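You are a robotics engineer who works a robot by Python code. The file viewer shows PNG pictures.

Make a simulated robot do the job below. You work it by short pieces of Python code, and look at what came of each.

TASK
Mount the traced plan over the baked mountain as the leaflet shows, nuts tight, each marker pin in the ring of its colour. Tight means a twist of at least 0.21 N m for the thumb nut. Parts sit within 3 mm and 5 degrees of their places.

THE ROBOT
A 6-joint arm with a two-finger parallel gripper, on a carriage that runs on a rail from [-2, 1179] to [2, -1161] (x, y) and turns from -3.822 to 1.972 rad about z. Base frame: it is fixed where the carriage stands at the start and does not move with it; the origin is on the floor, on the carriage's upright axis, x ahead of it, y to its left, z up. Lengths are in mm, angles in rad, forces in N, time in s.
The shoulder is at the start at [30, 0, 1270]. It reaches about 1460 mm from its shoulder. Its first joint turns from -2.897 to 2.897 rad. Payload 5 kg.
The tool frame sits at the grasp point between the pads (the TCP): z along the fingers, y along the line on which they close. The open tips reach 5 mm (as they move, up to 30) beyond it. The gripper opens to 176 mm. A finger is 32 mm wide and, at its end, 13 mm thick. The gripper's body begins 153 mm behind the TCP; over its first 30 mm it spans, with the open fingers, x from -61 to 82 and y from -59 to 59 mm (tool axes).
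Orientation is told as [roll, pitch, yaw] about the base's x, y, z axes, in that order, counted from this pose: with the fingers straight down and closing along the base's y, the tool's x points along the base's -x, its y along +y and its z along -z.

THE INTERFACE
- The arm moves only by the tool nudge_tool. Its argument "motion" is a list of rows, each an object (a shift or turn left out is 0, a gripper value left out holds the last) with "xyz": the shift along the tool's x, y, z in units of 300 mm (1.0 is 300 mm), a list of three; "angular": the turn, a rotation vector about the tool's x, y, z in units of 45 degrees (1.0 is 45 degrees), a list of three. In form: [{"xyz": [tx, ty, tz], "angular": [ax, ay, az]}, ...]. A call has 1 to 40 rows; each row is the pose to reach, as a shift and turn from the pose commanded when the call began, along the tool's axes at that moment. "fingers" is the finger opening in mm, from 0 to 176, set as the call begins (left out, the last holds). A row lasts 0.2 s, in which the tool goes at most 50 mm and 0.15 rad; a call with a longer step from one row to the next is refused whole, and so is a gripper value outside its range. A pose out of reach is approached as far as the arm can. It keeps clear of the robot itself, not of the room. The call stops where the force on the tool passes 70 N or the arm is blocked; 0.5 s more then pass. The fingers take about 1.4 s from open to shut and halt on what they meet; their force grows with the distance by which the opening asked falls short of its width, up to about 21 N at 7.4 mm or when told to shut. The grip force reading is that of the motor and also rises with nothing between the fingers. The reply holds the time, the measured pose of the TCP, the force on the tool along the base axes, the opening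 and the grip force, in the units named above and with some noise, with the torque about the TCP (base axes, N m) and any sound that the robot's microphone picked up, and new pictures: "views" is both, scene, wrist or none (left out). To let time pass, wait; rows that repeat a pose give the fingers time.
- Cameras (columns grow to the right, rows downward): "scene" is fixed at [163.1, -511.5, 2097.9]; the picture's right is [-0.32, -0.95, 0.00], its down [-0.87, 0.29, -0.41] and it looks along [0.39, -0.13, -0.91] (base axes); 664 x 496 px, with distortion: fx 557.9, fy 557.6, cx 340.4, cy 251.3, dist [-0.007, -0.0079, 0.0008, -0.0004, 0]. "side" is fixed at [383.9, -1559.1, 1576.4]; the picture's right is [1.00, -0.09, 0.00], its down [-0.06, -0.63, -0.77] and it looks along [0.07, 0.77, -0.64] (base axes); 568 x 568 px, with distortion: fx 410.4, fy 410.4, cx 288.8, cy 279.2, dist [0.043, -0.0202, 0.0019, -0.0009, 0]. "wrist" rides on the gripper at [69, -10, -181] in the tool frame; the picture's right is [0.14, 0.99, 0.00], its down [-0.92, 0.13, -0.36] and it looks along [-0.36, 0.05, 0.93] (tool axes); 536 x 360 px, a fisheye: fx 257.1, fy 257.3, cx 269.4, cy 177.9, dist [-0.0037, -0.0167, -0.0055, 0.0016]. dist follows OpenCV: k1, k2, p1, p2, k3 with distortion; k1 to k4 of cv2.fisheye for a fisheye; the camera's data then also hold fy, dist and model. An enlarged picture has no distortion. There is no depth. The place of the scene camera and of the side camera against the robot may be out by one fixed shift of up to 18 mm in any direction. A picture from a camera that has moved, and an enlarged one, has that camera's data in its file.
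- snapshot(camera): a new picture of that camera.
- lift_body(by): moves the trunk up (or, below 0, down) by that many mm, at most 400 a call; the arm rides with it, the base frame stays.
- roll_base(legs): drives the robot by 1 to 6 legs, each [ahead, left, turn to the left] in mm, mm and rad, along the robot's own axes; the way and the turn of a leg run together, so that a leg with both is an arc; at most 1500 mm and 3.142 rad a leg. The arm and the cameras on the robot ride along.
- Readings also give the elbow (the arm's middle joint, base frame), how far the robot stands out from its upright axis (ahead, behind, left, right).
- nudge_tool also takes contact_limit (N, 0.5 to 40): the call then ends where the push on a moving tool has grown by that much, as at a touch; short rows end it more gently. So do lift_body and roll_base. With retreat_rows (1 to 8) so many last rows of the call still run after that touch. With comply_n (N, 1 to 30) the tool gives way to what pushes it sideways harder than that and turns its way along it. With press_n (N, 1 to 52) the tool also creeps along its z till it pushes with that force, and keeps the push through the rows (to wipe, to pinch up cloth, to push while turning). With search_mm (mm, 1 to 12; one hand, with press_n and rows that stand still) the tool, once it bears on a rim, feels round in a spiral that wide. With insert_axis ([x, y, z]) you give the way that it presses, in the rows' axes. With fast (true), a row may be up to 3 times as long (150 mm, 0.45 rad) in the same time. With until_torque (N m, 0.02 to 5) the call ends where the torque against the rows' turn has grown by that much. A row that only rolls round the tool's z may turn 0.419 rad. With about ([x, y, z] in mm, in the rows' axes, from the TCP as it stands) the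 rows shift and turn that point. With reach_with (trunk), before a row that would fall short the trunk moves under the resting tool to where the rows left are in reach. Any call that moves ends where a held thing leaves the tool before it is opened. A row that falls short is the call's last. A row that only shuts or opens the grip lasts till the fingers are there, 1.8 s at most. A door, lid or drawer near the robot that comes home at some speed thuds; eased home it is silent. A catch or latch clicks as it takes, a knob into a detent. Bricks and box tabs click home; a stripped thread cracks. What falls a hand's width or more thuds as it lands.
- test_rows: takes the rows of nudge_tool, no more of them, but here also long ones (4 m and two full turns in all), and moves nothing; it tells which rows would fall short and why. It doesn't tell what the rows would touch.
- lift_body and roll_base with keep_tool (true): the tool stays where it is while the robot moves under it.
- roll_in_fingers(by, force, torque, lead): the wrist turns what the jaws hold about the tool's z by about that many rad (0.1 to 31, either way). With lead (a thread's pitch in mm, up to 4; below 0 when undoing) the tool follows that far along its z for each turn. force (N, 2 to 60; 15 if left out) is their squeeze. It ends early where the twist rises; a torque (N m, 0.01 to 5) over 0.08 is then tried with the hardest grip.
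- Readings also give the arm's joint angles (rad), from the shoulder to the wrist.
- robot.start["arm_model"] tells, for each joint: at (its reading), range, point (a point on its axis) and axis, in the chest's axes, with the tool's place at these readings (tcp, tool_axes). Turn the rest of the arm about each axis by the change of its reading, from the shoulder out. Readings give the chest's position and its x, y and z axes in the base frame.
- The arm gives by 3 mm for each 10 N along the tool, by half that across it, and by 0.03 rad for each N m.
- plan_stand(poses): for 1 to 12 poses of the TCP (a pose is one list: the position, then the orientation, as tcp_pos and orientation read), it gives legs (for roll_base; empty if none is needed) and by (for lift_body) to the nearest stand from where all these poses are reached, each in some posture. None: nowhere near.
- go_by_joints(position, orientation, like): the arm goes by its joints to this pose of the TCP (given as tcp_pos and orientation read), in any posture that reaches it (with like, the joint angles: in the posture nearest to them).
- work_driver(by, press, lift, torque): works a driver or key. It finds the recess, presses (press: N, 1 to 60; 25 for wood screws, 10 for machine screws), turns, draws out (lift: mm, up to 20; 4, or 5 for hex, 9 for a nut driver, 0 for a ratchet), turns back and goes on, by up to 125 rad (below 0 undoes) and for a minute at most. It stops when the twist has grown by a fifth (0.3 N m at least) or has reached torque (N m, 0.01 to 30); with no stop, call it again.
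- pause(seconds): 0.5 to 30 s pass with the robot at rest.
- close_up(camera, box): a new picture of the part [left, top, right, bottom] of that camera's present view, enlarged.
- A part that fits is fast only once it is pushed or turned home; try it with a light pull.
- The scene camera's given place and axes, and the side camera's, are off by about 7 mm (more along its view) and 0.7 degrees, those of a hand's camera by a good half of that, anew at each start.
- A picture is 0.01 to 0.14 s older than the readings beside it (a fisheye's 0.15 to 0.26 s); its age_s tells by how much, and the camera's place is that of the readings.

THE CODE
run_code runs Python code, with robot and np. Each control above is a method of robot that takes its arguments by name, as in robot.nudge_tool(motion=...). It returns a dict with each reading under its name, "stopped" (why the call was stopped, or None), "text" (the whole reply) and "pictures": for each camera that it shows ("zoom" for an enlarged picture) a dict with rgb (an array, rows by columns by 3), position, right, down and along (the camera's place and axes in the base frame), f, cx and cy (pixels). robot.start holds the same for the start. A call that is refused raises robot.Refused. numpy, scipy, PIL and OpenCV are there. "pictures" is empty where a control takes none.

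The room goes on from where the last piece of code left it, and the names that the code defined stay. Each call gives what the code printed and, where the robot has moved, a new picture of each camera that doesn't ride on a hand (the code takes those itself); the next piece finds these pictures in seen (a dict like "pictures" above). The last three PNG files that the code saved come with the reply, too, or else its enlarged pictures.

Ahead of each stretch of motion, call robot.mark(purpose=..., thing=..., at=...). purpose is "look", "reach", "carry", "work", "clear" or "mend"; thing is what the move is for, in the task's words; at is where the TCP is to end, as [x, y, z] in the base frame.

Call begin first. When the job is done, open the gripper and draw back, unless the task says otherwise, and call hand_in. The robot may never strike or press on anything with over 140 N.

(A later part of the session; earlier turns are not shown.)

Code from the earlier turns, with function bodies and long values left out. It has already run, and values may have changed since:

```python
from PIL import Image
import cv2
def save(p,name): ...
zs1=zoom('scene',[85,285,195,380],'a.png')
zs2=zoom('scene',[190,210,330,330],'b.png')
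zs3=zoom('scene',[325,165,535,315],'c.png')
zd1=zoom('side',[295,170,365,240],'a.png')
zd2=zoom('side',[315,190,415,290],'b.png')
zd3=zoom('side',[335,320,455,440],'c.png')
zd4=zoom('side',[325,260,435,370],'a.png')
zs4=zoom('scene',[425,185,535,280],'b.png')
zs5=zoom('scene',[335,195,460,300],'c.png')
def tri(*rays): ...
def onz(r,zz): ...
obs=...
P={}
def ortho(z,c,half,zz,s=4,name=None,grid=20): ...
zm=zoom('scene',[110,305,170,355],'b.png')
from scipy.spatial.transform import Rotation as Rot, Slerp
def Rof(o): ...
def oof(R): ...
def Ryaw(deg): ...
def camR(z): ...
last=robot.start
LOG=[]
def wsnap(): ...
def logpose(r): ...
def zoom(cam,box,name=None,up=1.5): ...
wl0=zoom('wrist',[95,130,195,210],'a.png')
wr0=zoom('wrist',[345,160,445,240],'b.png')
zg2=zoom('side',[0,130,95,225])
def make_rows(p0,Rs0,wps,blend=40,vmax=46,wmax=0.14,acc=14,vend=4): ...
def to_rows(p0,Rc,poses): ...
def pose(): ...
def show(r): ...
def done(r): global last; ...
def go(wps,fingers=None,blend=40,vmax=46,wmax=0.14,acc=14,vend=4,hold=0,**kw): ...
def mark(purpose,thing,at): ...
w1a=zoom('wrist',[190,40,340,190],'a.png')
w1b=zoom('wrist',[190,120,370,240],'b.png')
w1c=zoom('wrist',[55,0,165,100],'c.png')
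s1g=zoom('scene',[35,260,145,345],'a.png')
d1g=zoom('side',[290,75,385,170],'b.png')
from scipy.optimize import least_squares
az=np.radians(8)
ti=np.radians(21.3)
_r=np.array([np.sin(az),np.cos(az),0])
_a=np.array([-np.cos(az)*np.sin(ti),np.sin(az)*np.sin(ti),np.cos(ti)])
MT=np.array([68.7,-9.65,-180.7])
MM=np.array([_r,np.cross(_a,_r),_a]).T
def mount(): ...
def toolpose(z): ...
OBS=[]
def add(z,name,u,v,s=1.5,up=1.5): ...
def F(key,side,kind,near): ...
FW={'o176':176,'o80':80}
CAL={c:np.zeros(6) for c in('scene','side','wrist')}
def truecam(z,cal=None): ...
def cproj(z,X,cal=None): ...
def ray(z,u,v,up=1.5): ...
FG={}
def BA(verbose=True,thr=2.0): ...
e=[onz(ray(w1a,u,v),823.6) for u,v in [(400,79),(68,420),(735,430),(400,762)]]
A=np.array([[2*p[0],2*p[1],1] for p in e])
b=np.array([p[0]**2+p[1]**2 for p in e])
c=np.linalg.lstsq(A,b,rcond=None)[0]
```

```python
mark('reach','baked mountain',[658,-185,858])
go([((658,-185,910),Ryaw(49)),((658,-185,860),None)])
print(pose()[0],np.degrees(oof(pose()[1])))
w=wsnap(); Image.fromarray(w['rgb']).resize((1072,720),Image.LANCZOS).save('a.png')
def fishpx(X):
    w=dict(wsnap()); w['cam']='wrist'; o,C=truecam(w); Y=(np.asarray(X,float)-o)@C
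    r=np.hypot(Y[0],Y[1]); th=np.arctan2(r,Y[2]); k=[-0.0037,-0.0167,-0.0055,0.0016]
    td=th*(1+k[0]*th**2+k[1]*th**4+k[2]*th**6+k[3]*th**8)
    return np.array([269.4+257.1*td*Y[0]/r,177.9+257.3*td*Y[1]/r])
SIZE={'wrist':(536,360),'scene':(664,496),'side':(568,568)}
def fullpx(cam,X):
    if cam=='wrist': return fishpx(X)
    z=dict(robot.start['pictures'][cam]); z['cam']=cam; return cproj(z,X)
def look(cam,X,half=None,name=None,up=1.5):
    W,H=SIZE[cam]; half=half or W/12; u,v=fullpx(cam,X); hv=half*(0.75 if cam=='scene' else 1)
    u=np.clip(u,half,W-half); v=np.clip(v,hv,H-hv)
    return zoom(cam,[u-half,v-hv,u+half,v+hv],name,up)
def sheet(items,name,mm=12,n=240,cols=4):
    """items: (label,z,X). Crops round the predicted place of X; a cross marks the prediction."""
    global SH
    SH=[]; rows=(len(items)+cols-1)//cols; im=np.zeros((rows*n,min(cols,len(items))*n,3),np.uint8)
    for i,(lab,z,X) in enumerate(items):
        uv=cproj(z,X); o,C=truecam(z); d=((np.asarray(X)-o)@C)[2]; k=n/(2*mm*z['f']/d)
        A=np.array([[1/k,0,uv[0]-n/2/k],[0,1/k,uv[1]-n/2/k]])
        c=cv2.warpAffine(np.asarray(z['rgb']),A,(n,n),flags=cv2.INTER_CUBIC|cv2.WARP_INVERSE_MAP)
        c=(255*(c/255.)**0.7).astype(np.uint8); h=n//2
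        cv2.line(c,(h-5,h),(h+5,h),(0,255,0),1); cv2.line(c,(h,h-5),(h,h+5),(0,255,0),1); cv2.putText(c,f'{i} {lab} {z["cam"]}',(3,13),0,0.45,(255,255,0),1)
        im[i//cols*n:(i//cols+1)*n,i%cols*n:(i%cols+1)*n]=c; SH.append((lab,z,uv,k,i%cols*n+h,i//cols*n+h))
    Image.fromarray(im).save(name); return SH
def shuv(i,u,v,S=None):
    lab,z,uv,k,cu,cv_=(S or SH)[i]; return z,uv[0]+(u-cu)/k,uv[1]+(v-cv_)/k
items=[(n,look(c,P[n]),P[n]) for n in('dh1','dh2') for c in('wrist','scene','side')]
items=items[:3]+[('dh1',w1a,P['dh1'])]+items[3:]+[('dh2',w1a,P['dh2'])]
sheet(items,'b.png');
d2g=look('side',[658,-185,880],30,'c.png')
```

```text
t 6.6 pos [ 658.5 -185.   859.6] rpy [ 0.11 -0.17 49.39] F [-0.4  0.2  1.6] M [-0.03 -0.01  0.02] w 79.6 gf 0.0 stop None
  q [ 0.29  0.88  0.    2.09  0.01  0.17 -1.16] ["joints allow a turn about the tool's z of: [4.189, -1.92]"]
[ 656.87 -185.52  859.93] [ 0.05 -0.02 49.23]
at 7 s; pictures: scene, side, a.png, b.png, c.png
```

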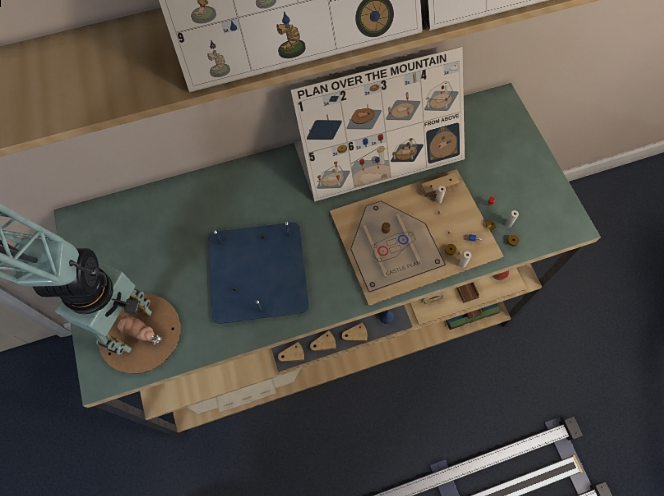

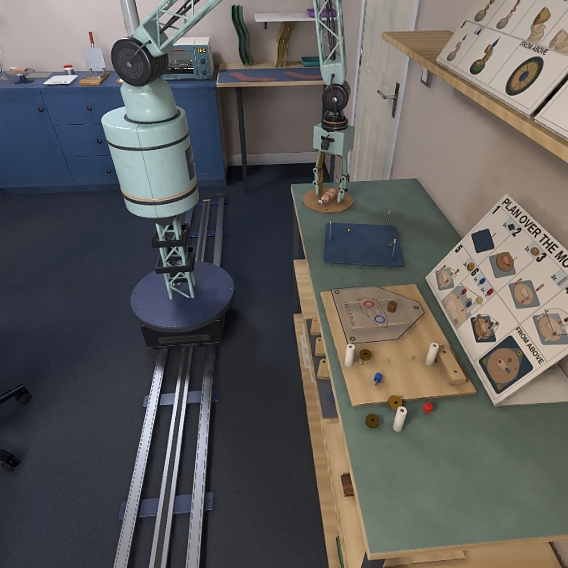

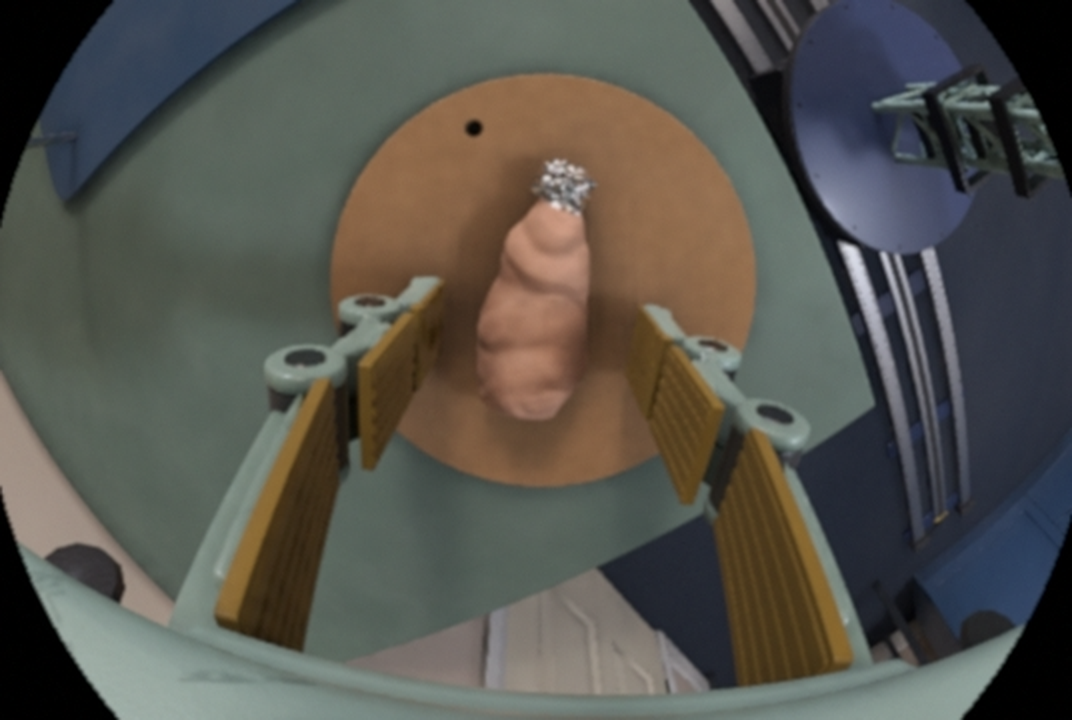

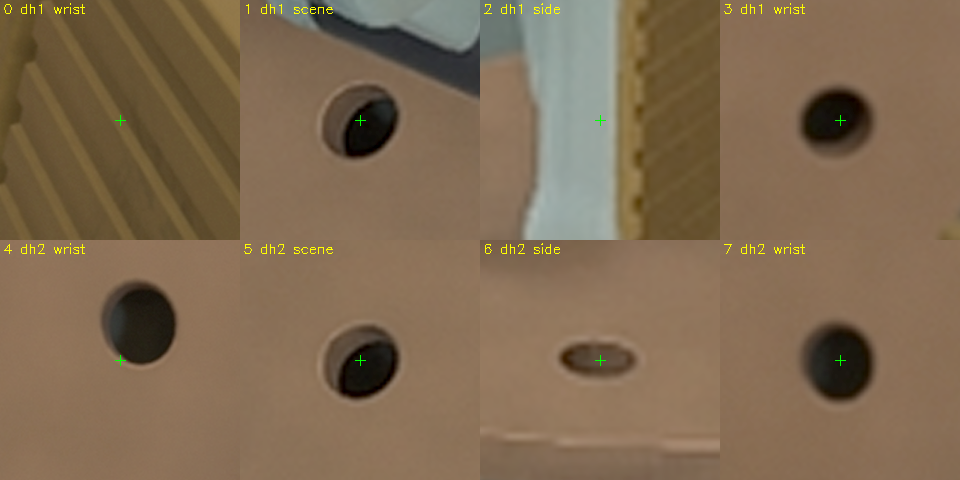

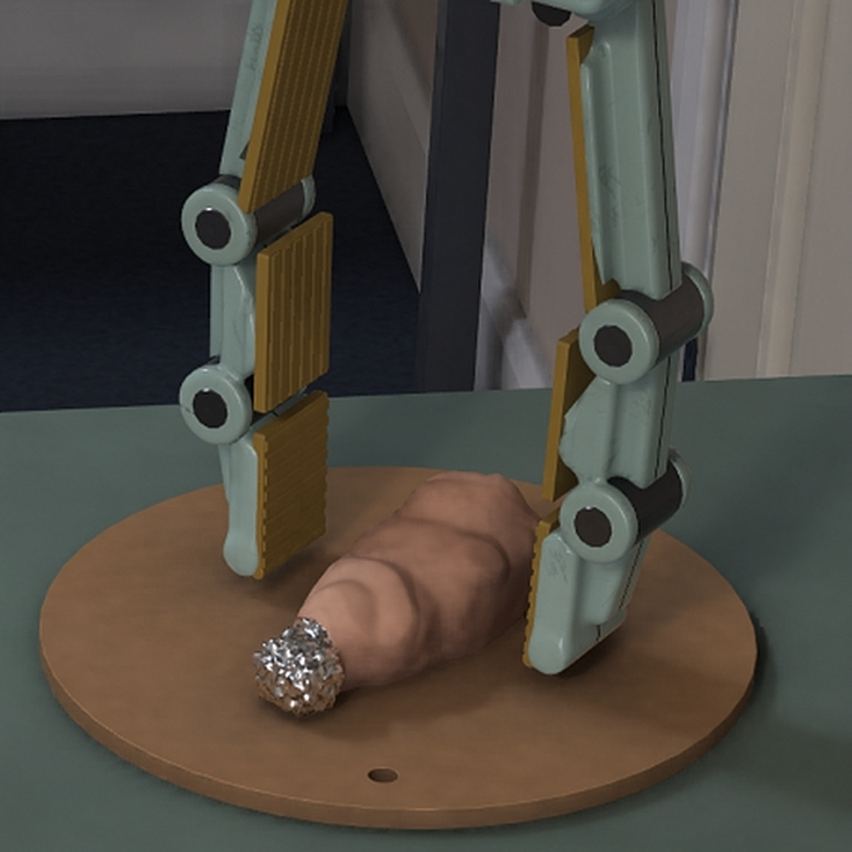

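```python
S_old=SH
print(pose()[0],robot.snapshot(camera='wrist')['text'])
done(robot.pause(seconds=0.5))
print(pose()[0],np.degrees(oof(pose()[1])))
w2=look('wrist',P['dh2'])
sheet([('dh2',S_old[4][1],P['dh2']),('dh2',w2,P['dh2'])],'a.png');print(w2['age_s'])
```

```text
[ 656.87 -185.52  859.93] taken
t 7.1 pos [ 658.3 -184.9  859.7] rpy [ 0.   -0.17 49.39] F [-0.8  0.4  0.8] M [ 0.01 -0.03  0.02] w 79.6 gf 0.0 stop None
  q [ 0.29  0.88  0.    2.09  0.01  0.17 -1.16] ['mean force: [0.07, 0.1, -0.05]']
[ 657.53 -185.07  861.17] [-0.05 -0.06 49.31]
0.25
at 7 s; pictures: scene, side, a.png
```

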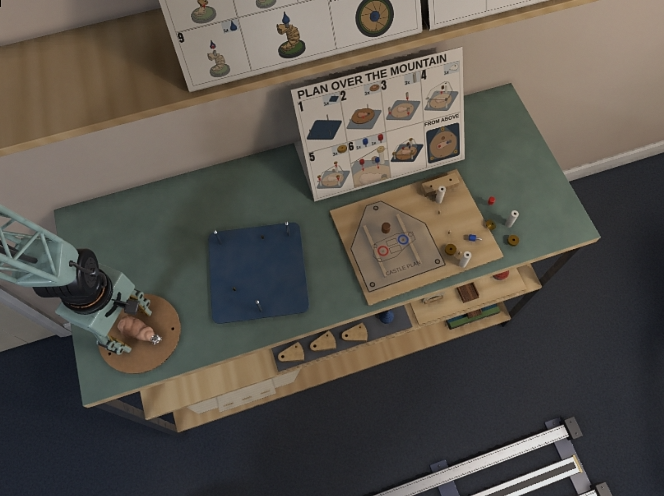

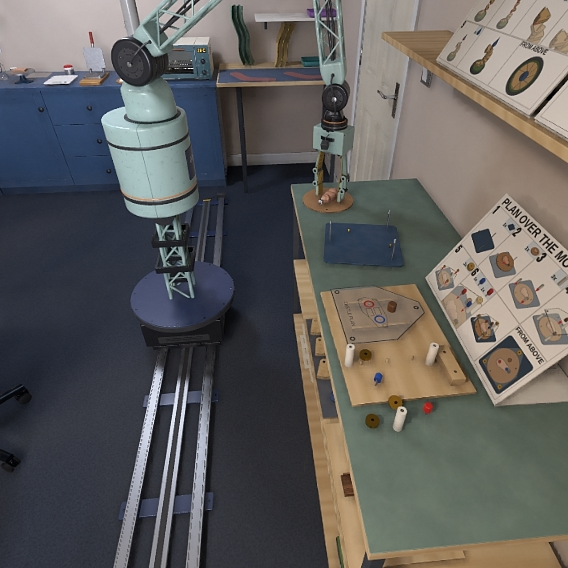

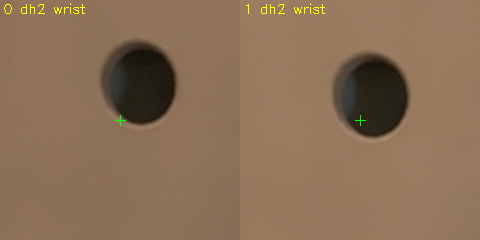

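```python
for i,u,v in[(0,138,83),(1,370,95)]:
    z,a,b=shuv(i,u,v); print((a-z['cx'])/z['f']*215,(b-z['cy'])/z['f']*215)
def pose(): return np.array(last['tcp_pos'],float),Rof(last['orientation'])
def setpose(z,p,R):
    z['tp']=np.array(p,float); z['tR']=R
    if z['cam']=='wrist': z['position']=z['tp']+R@MT; z['_C']=R@MM
def toolpose(z): return z['tp'],z['tR']
def zoom(cam,box,name=None,up=1.5):
    r=robot.close_up(camera=cam,box=[float(b) for b in box]); z=dict(r['pictures']['zoom'])
    z['cam']=cam; setpose(z,*pose())
    if name:
        im=Image.fromarray(np.asarray(z['rgb']).astype(np.uint8))
        if up!=1: im=im.resize((int(im.width*up),int(im.height*up)),Image.LANCZOS)
        im.save(name)
    return z
def fishpx(X):
    w={'cam':'wrist'}; setpose(w,*pose()); o,C=truecam(w); Y=(np.asarray(X,float)-o)@C
    r=np.hypot(Y[0],Y[1]); th=np.arctan2(r,Y[2]); k=[-0.0037,-0.0167,-0.0055,0.0016]
    td=th*(1+k[0]*th**2+k[1]*th**4+k[2]*th**6+k[3]*th**8)
    return np.array([269.4+257.1*td*Y[0]/r,177.9+257.3*td*Y[1]/r])
def done(r):
    global last
    last=r; show(r); return r
for z in(wl0,wr0,zg2): setpose(z,*LOG[0][:2])
for z in(w1a,w1b,w1c,s1g,d1g): setpose(z,*LOG[1][:2])
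for z in(w2,d2g): setpose(z,(LOG[2][0]+LOG[3][0])/2,LOG[3][1])
z,a,b=shuv(1,370,95); add(z,'dh2',a,b,1.5,1)
for s_,kind,near,u,v in [(1,'k2',1,211,229),(1,'k1',1,209,408),(-1,'k2',1,612,346),(-1,'k1',1,592,526),(1,'tip',1,262,579),(1,'tip',-1,326,530)]: add(d2g,F('o80',s_,kind,near),u,v,4 if kind=='tip' else 2)
s2g=look('scene',[658,-185,880],50,'a.png')
BA()
```

```text
-29.35967596649739 -102.51152269627067
-29.58851615385251 -102.00777786669512
rms 0.6404328817176758
scene [ 8.65  2.99 14.54] [0.11 0.09 0.1 ] +- [3.63 2.4  1.82] [0.1  0.15 0.1 ]
side [-2.72  7.72  0.02] [0.31 0.04 0.24] +- [2.39 1.86 1.11] [0.08 0.09 0.06]
wrist [0.08 0.82 7.1 ] [0.44 0.06 0.49] +- [0.5  0.5  0.91] [0.12 0.13 0.05]
[ 15.67  17.01  17.66 -44.99  17.1   18.85 -94.97] {'o176': array([88.28,  4.7 ]), 'o80': array([40.14, 28.23])}
  big 77 scene ('F', 'o80', 1, 'tip', 1) [2.21 2.42]
  big 79 side ('F', 'o80', 1, 'k1', 1) [-2.09  1.11]
  big 81 side ('F', 'o80', -1, 'k1', 1) [-2.06  1.66]
blue_ring [ 670.22 -855.    843.96] [1.04 0.91 1.45]
bluebase [  618.77 -1029.45   835.98] [1.6  1.38 2.33]
bluetip [  612.15 -1042.35   835.91] [1.6  1.37 2.33]
boardc [  555.23 -1077.48   825.83] [1.33 1.05 1.72]
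dh1 [ 621.84 -119.52  825.64] [0.4  0.59 1.26]
dh2 [ 634.75 -268.15  825.23] [0.27 0.31 1.11]
foil [ 618.03 -229.14  835.31] [0.73 0.84 1.73]
knobtop [ 709.11 -823.38  863.8 ] [1.5  1.43 2.24]
nut1 [ 610.71 -957.48  840.48] [1.16 0.98 1.54]
nut2 [  586.8  -1118.4    831.82] [1.41 1.04 1.77]
nut3 [  643.25 -1085.64   834.74] [1.39 1.01 1.73]
peg1bot [ 680.76 -428.81  827.75] [1.39 1.66 2.41]
peg2bot [ 791.77 -529.02  828.21] [1.53 1.68 2.4 ]
phA [ 774.21 -821.24  843.97] [1.05 0.87 1.46]
phB [ 589.26 -912.18  843.94] [1.08 0.98 1.49]
phC [ 583.16 -742.84  844.03] [0.84 0.89 1.33]
red_ring [ 657.07 -797.33  844.23] [0.95 0.88 1.4 ]
redtip [  701.4  -1108.41   817.11] [1.79 1.34 2.47]
redtop [  700.92 -1107.5    850.18] [1.77 1.33 2.38]
rodAbot [ 609.96 -474.3   827.54] [1.3  1.63 2.35]
rodAtop [ 609.65 -474.74  900.67] [0.61 0.71 1.16]
rodBbot [ 810.81 -426.41  828.02] [1.58 1.73 2.48]
rodBtop [ 809.78 -425.75  901.22] [0.75 0.71 1.3 ]
rodCbot [ 779.53 -592.83  827.58] [1.53 1.66 2.38]
rodCtop [ 778.59 -592.15  901.11] [0.8  0.81 1.26]
sp1top [ 568.06 -972.72  885.5 ] [1.17 1.01 1.53]
sp2top [ 751.75 -985.75  885.41] [1.3  0.94 1.59]
sp3top [  635.14 -1131.14   876.67] [1.46 1.02 1.76]
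at 7 s; pictures: a.png
```

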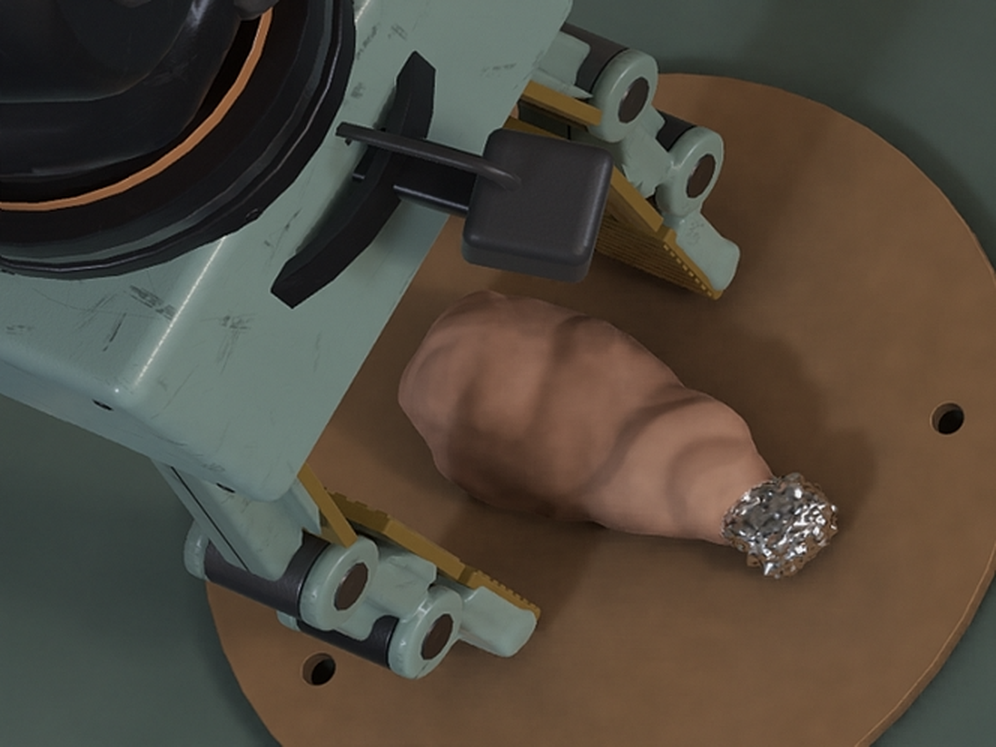

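```python
for s_,kind,near,u,v in [(-1,'k2',1,633,99),(-1,'k1',1,701,177),(1,'k2',1,351,586),(1,'k1',1,437,637),(-1,'tip',1,716,299),(1,'tip',1,541,609)]: add(s2g,F('o80',s_,kind,near),u,v,3 if kind=='tip' else 1.5)
mark('reach','baked mountain',[658,-185,857.5])
go([((657.6,-185.2,857.7),None)],fingers=0,hold=3)
w3=zoom('wrist',[150,20,390,260],'a.png')
sheet([(n,look(c,P[n]),P[n]) for n in('dh1','dh2') for c in('wrist','scene','side')],'b.png',cols=3);
```

```text
t 8.3 pos [ 656.9 -185.1  858.7] rpy [ 0.11 -0.17 49.39] F [-1.1  1.6  6.3] M [0.46 0.27 0.  ] w 45.4 gf 20.5 stop None
  q [ 0.29  0.88  0.    2.09  0.01  0.17 -1.16] ['mean force: [-0.1, 0.07, 2.11]', "joints allow a turn about the tool's z of: [4.189, -1.92]"]
at 8 s; pictures: scene, side, a.png, b.png
```

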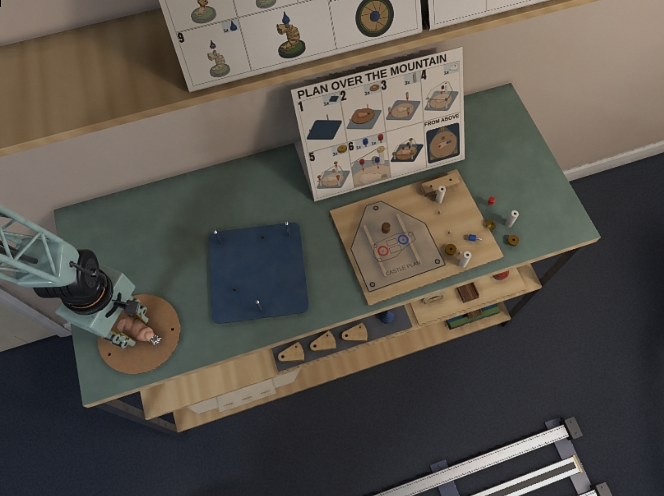

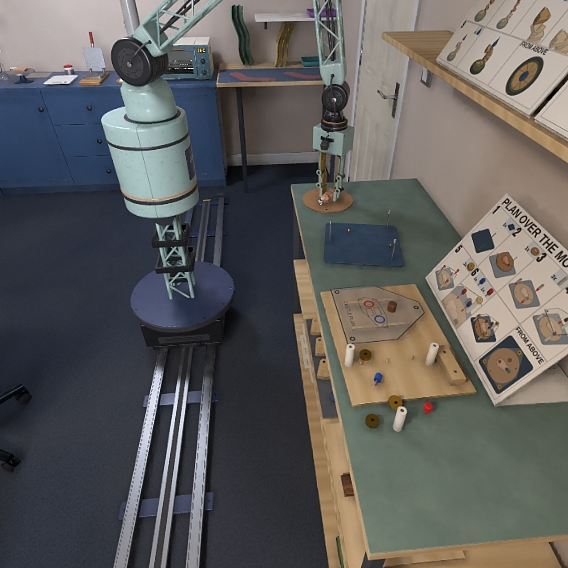

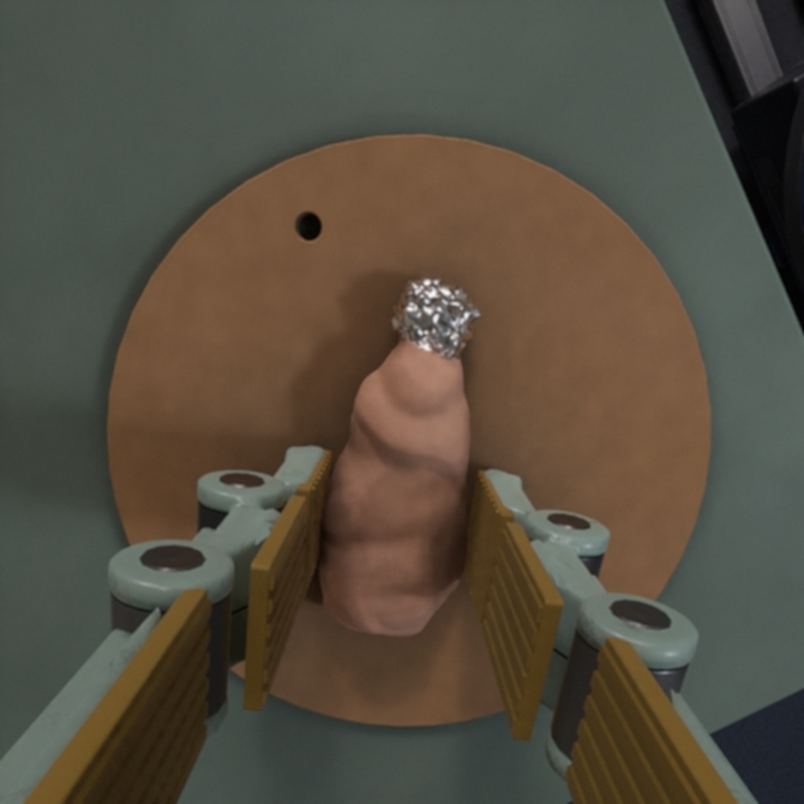

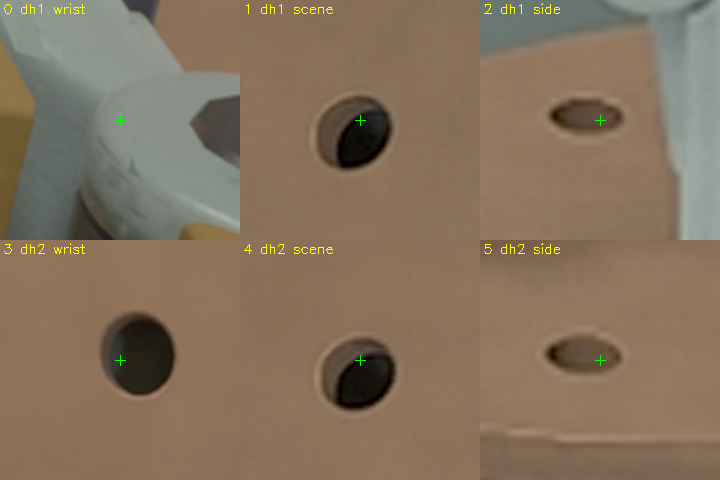

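```python
def shtri(*sel):
    rs=[]
    for i,u,v in sel:
        z,a,b=shuv(i,u,v); rs.append(ray(z,a,b,1))
    return tri(*rs)
h1,e1=shtri((1,353,132),(2,586,116)); h2,e2=shtri((3,137,353),(4,358,373),(5,584,354)); print(h1,e1,h2,e2)
p,R=pose(); h1t=R.T@(h1-p); h2t=R.T@(h2-p); print(h1t,h2t)
mark('carry','baked mountain',[715,-490,866])
go([((657.3,-185.2,910),None)],hold=2)
p,R=pose()
sheet([(n,look(c,p+R@t),p+R@t) for n,t in(('dh1',h1t),('dh2',h2t)) for c in('wrist','scene','side')],'b.png',cols=3);
look('side',p,32,'a.png');
```

```text
[ 620.66 -118.73  825.78] [0.13, 0.13] [ 633.11 -267.75  825.8 ] [0.21, 0.16, 0.06]
[-26.69  70.65  33.14] [ 78.33 -35.81  32.6 ]
t 9.7 pos [ 656.9 -183.3  908.8] rpy [ 0.11 -0.17 49.39] F [ 0.1 -1.3 -2. ] M [0.03 0.01 0.  ] w 45.4 gf 20.8 stop None
  q [ 0.29  0.8   0.    2.1   0.01  0.24 -1.16] ['mean force: [-0.08, 0.06, -1.55]', "joints allow a turn about the tool's z of: [4.189, -1.745]"]
at 10 s; pictures: scene, side, b.png, a.png
```

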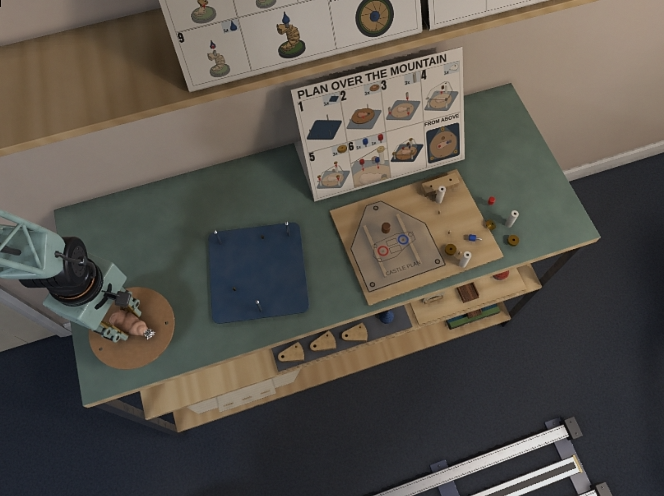

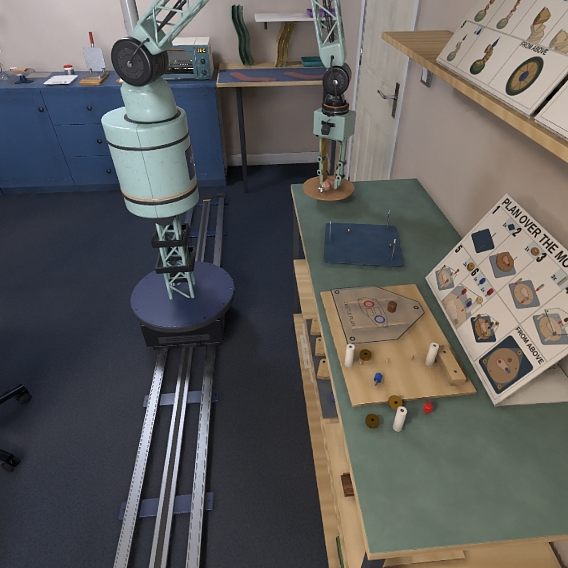

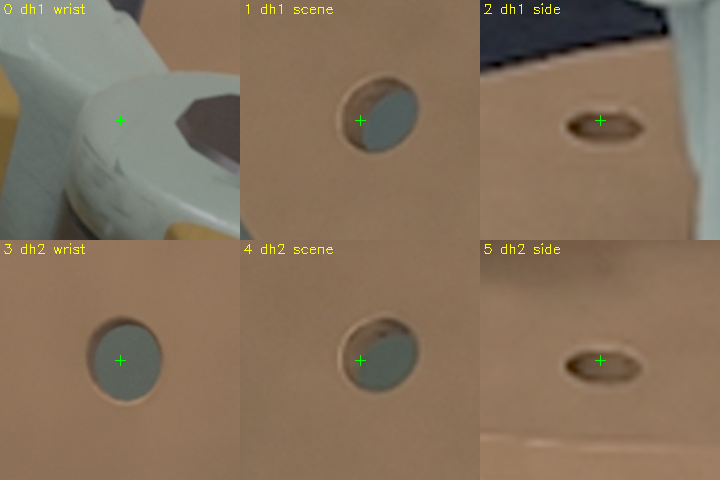

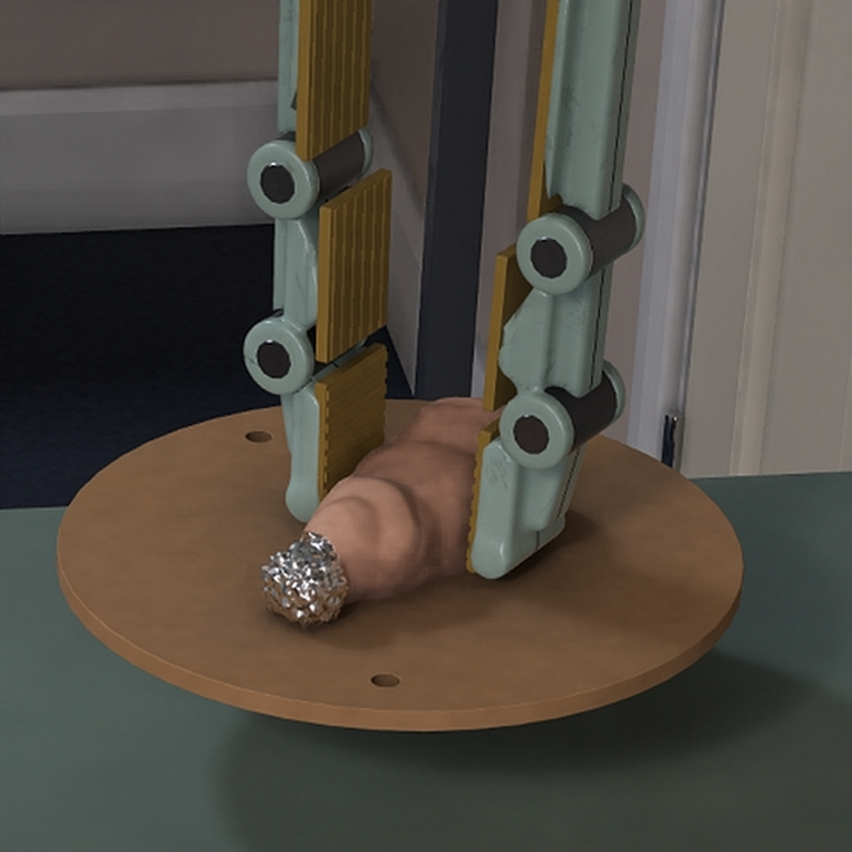

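```python
h1,e1=shtri((1,379,114),(2,605,127)); h2,e2=shtri((4,380,354),(5,604,367)); print(h1,e1,h2,e2)
def campose():
    w=wsnap(); R=camR(w)@MM.T; return np.array(w['position'],float)-R@MT,R
print(campose()[0])
P['peg1top']=P['peg1bot']+[0,0,13];P['peg2top']=P['peg2bot']+[0,0,13]
names=['peg1top','peg2top','rodAtop','rodBtop','rodCtop']
Spl=sheet([(n,look(c,P[n]),P[n]) for c in('scene','side') for n in names],'a.png',cols=5,mm=16,n=240)
```

```text
[ 620.76 -118.84  875.98] [0.12, 0.12] [ 633.08 -268.02  876.17] [0.09, 0.09]
[ 658.21 -185.46  909.9 ]
at 10 s; pictures: a.png
```

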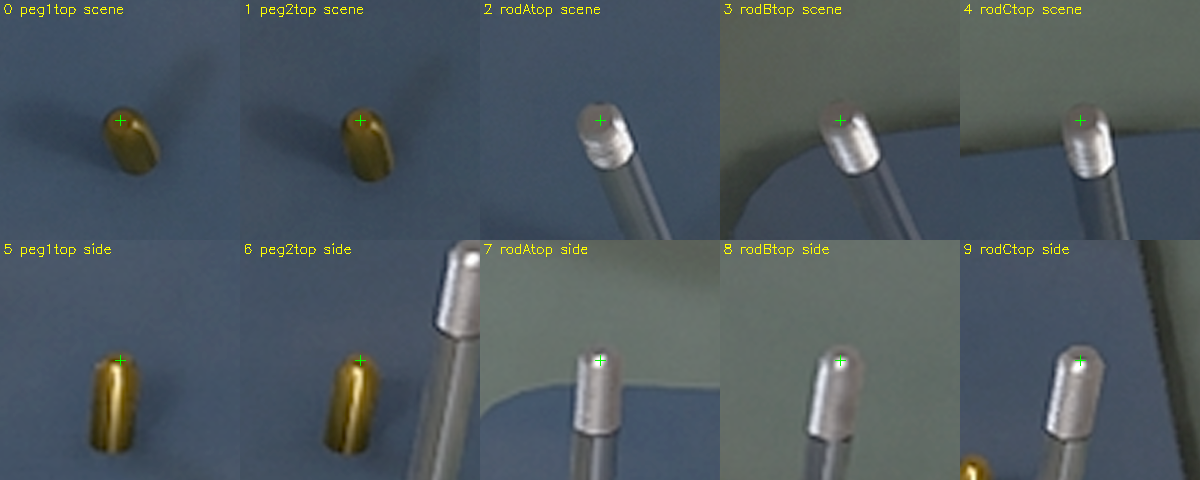

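```python
for n,sel in(('peg1m',[(0,131,141),(5,113,405)]),('peg2m',[(1,367,144),(6,352,405)])):
    for i,u,v in sel:
        z,a,b=shuv(i,u,v,Spl); add(z,n,a,b,1,1)
    P[n],e=shtri(*sel); print(n,P[n],e)
CMD=[np.array([657.6,-185.3,909.2]),Ryaw(49.15)]
def Rmean(*Rs): return Rot.from_matrix(list(Rs)).mean().as_matrix()
EST=None
def done(r,cmd=None):
    global last,CMD,EST
    last=r; show(r)
    pr,Rr=np.array(r['tcp_pos'],float),Rof(r['orientation']); pc,Rc=campose()
    if cmd is not None and not r['stopped']:
        CMD=[np.array(cmd[0],float),cmd[1]]
    else: CMD=[(pr+pc)/2,Rmean(Rr,Rc)]
    EST=[(pr+pc)/2,Rmean(Rr,Rc)]
    if np.linalg.norm(EST[0]-CMD[0])<2.0 and np.linalg.norm(r['contact_force'])<4: EST=[(EST[0]+CMD[0])/2,Rmean(EST[1],CMD[1])]
    print('  cam',pc,np.degrees(oof(Rc)),'cmd',CMD[0],np.degrees(oof(CMD[1])))
    return r
EST=[CMD[0].copy(),CMD[1]]
def pose(): return EST[0].copy(),EST[1].copy()
def go(wps,fingers=None,blend=40,vmax=46,wmax=0.14,acc=14,vend=4,hold=0,pre=0,**kw):
    p0,Rc=CMD
    ps=[(p0,Rc)]*pre+make_rows(p0,Rc,wps,blend,vmax,wmax,acc,vend); ps+= [ps[-1]]*hold
    assert len(ps)<=40,len(ps)
    if fingers is not None: kw['fingers']=float(fingers)
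    free=not any(k in kw for k in('press_n','comply_n','search_mm'))
    return done(robot.nudge_tool(motion=to_rows(p0,Rc,ps),**kw),ps[-1] if free else None)
def ang(v): return np.degrees(np.arctan2(v[1],v[0]))
def Rz(d): return Rot.from_euler('z',d,degrees=True).as_matrix()
def fit2(src,dst):
    s=np.array(src)[:,:2];d=np.array(dst)[:,:2];sc=s.mean(0);dc=d.mean(0);a=s-sc;b=d-dc
    th=np.degrees(np.arctan2(np.sum(a[:,0]*b[:,1]-a[:,1]*b[:,0]),np.sum(a*b)))
    Q=Rz(th)[:2,:2]
    return th,(lambda x:Q@(np.array(x)[:2]-sc)+dc)
th,f=fit2([h1,h2],[P['peg2m'],P['peg1m']]); t=f(CMD[0]); print(th,t)
dc=f([649.3,-191.5]); print('disc centre',dc,[np.linalg.norm(P[n][:2]-dc) for n in('rodAtop','rodBtop','rodCtop')])
Rt=Rz(th)@CMD[1]
mark('carry','baked mountain',[t[0],t[1],866])
go([((657.6,-190,975),Rz(-10)@CMD[1]),((t[0],t[1],975),Rz(3)@Rt),((t[0],t[1],895),Rt)],blend=30,vmax=35,wmax=0.13,acc=10,hold=1)
p,R=pose()
h1t=Ryaw(49.15).T@(h1-[657.6,-185.3,909.2]);h2t=Ryaw(49.15).T@(h2-[657.6,-185.3,909.2])
sheet([(n,look(c,p+R@t),p+R@t) for n,t in(('dh1',h1t),('dh2',h2t)) for c in('wrist','scene','side')],'b.png',cols=3);
w4=zoom('wrist',[120,0,420,300],'a.png')
```

```text
peg1m [ 680.35 -428.96  833.77] [0.06, 0.06]
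peg2m [ 791.77 -529.01  833.92] [0.05, 0.05]
-136.64416130943624 [ 719.33 -505.96]
disc centre [ 721.11 -495.75] [np.float64(113.4285796441226), np.float64(112.96858769599437), np.float64(112.22826296794553)]
t 14.8 pos [ 719.2 -505.8  894.3] rpy [  0.4   -0.34 -87.03] F [ 0.3  0.1 -1.6] M [-0.06  0.02  0.02] w 45.4 gf 20.6 stop None
  q [0.63 0.97 0.   1.6  0.   0.56 0.89] ["joints allow a turn about the tool's z of: [2.094, -3.84]"]
  cam [ 719.76 -506.01  895.05] [  0.31  -0.16 -87.16] cmd [ 719.33 -505.96  895.  ] [  0.     0.   -87.49]
at 15 s; pictures: scene, side, b.png, a.png
```

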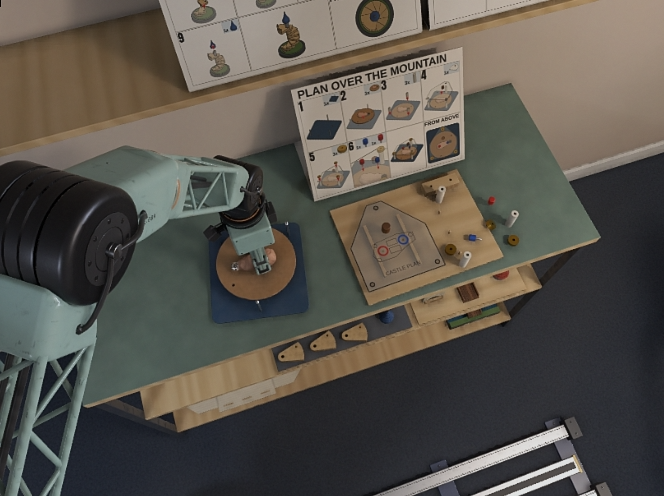

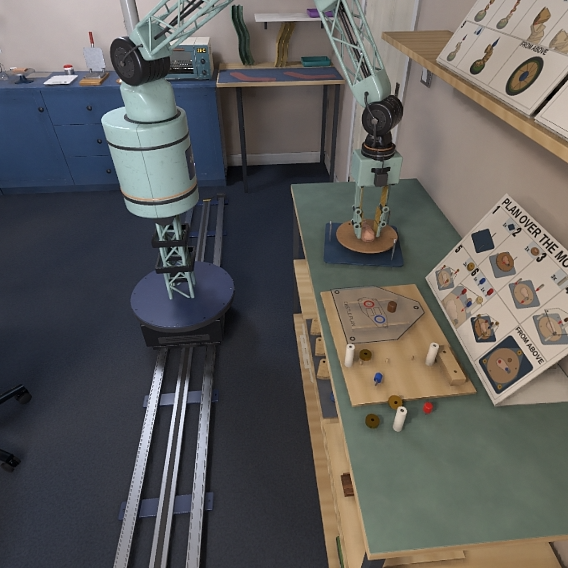

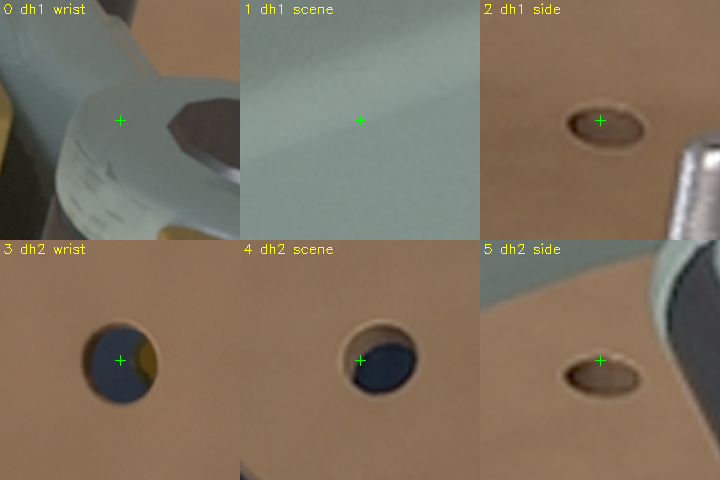

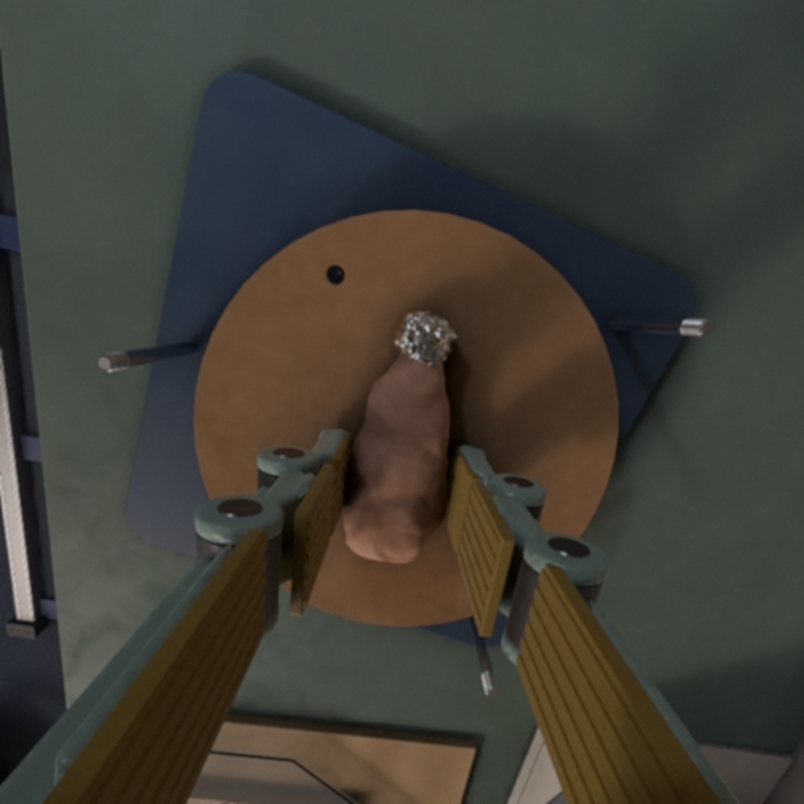

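```python
h2,e2=shtri((4,380,359),(5,602,377)); print(h2,e2,P['peg1m'])
z,a,b=shuv(2,606,127); r1=ray(z,a,b,1)
for dz in(-1,0,1):
    q=onz(r1,h2[2]+dz); print(q,np.linalg.norm(q-h2),P['peg2m'])
Sd=SH
def Fpos(n,p=None,R=None):
    if p is None: p,R=pose()
    _,k,sd,kind,near=n; h,zt=FG[k]; g=FG['g']; T={'tip':(g[0],0,0),'k1':g[1:4],'k2':g[4:7]}[kind]
    return p+R@np.array([near*T[0],sd*(h+T[1]),zt+T[2]])
FW['g45']=45.4; FG['g45']=np.array([22.7,29.])
it=[(n,look('wrist',P[n]),P[n]) for n in('rodAtop','rodBtop','rodCtop')]
dz=look('side',pose()[0]+[0,0,30])
it+=[(n,dz,Fpos(n)) for n in[F('g45',s,k,-1) for s in(1,-1) for k in('k1','k2')]]
it+=[(n,look('wrist',Fpos(n)),Fpos(n)) for n in[F('g45',s,k,1) for s in(1,-1) for k in('k1','k2')]]
sheet(it,'a.png');
```

```text
[ 680.15 -431.01  860.68] [0.03, 0.03] [ 680.35 -428.96  833.77]
[ 793.53 -526.83  859.68] 148.45371502221388 [ 791.77 -529.01  833.92]
[ 792.95 -528.29  860.68] 148.9559350791633 [ 791.77 -529.01  833.92]
[ 792.37 -529.75  861.68] 149.47965375408896 [ 791.77 -529.01  833.92]
at 15 s; pictures: a.png
```

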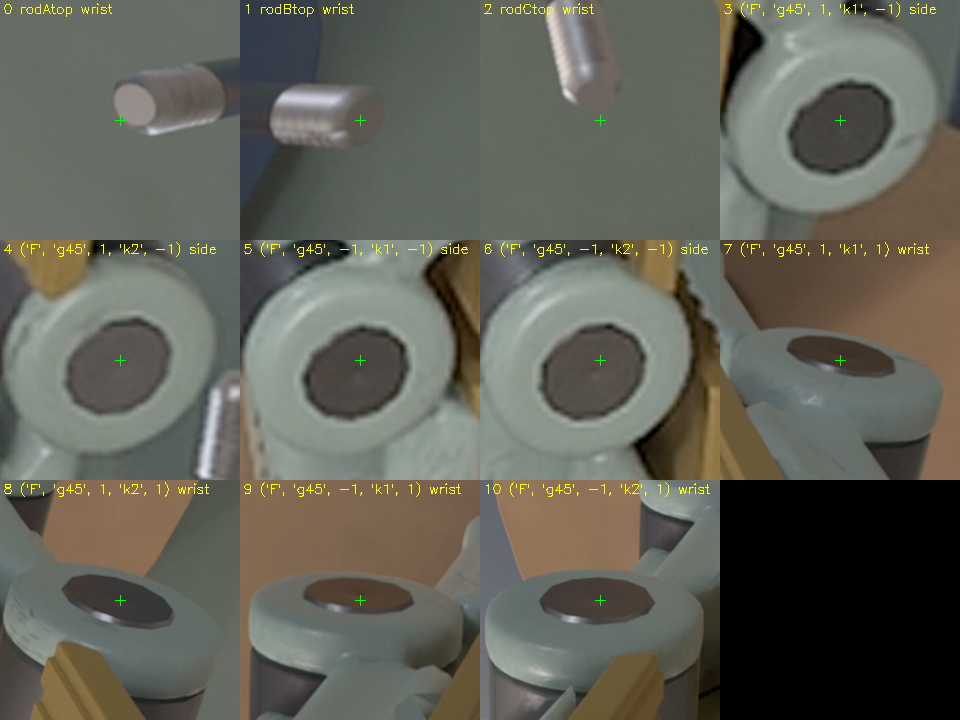

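```python
def shadd(lst,s=0.8,S=None):
    for i,u,v in lst:
        z,a,b=shuv(i,u,v,S); add(z,(S or SH)[i][0],a,b,s,1)
shadd([(0,134,104),(1,367,116),(2,593,96)],1.2)
shadd([(3,841,128),(4,119,367),(5,357,373),(6,593,372)])
shadd([(7,841,355),(8,118,599),(9,358,595),(10,597,599)],1.5)
th,f=fit2([[792.1,-530.4],h2[:2]],[P['peg2m'],P['peg1m']]); t=f(CMD[0]); print(th,t)
go([((t[0],t[1],883.5),Rz(th)@CMD[1])],hold=1)
a1=np.r_[P['peg2m'][:2],850.4];a2=np.r_[P['peg1m'][:2],849.2]
sheet([(n,look(c,t),t) for n,t in(('dh1',a1),('dh2',a2)) for c in('wrist','scene','side')],'b.png',cols=3);
```

```text
-0.32755057349249256 [ 719.12 -504.14]
t 15.9 pos [ 719.1 -503.6  884.1] rpy [  0.11   0.17 -87.49] F [ 0.2  0.  -1.6] M [-0.05  0.03  0.02] w 45.4 gf 20.3 stop None
  q [0.63 0.98 0.   1.6  0.01 0.56 0.89] ["joints allow a turn about the tool's z of: [2.094, -3.84]"]
  cam [ 719.2  -503.21  884.  ] [  0.09   0.26 -87.67] cmd [ 719.12 -504.14  883.5 ] [  0.     0.   -87.82]
at 16 s; pictures: scene, side, b.png
```

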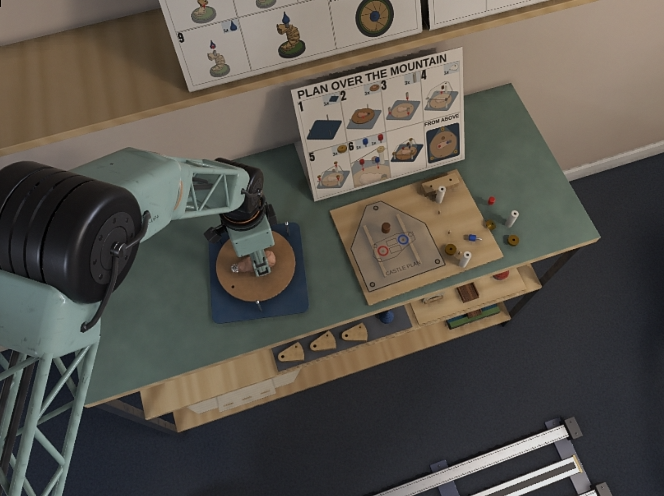

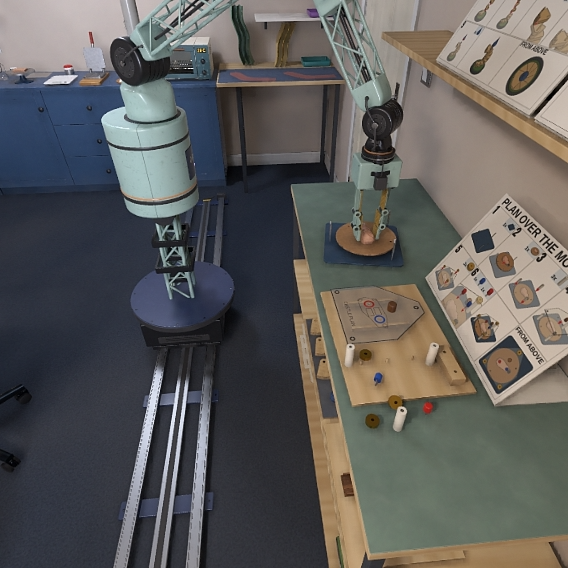

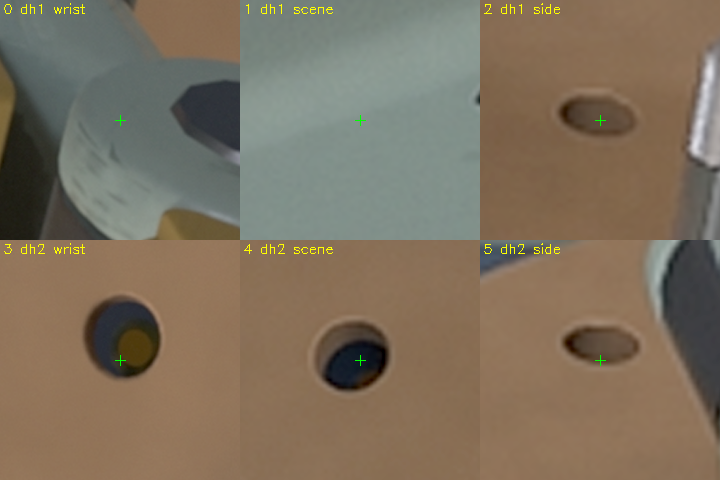

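```python
h2,e2=shtri((4,351,355),(5,602,345)); print(h2,e2,P['peg1m'])
go([(CMD[0]+[0,-0.4,-19],None)],vmax=5,acc=4,vend=2,contact_limit=5)
a1=np.r_[P['peg2m'][:2],833.5];a2=np.r_[P['peg1m'][:2],833.5]
sheet([(n,look(c,t),t) for n,t in(('dh1',a1),('dh2',a2)) for c in('wrist','scene','side')],'b.png',cols=3);
```

```text
[ 680.57 -428.34  850.56] [0.01, 0.01] [ 680.35 -428.96  833.77]
t 17.6 pos [ 719.4 -504.5  866. ] rpy [  0.17   0.29 -87.43] F [ 0.8  0.8 -2.2] M [ 0.01 -0.03  0.02] w 45.4 gf 19.9 stop stopped in row 5: the force on the tool changed by as much as was asked; the commanded pose now lies on the row's line, as far along as the tool got
  q [0.63 1.   0.   1.59 0.01 0.54 0.89] ["joints allow a turn about the tool's z of: [2.094, -3.84]", "stopped in row 5: the force on the tool changed by as much as was asked; the commanded pose now lies on the row's line, as far along as the tool got"]
  cam [ 718.64 -502.95  867.48] [  0.11   0.37 -87.58] cmd [ 719.02 -503.72  866.74] [  0.14   0.33 -87.5 ]
at 18 s; pictures: scene, side, b.png
```

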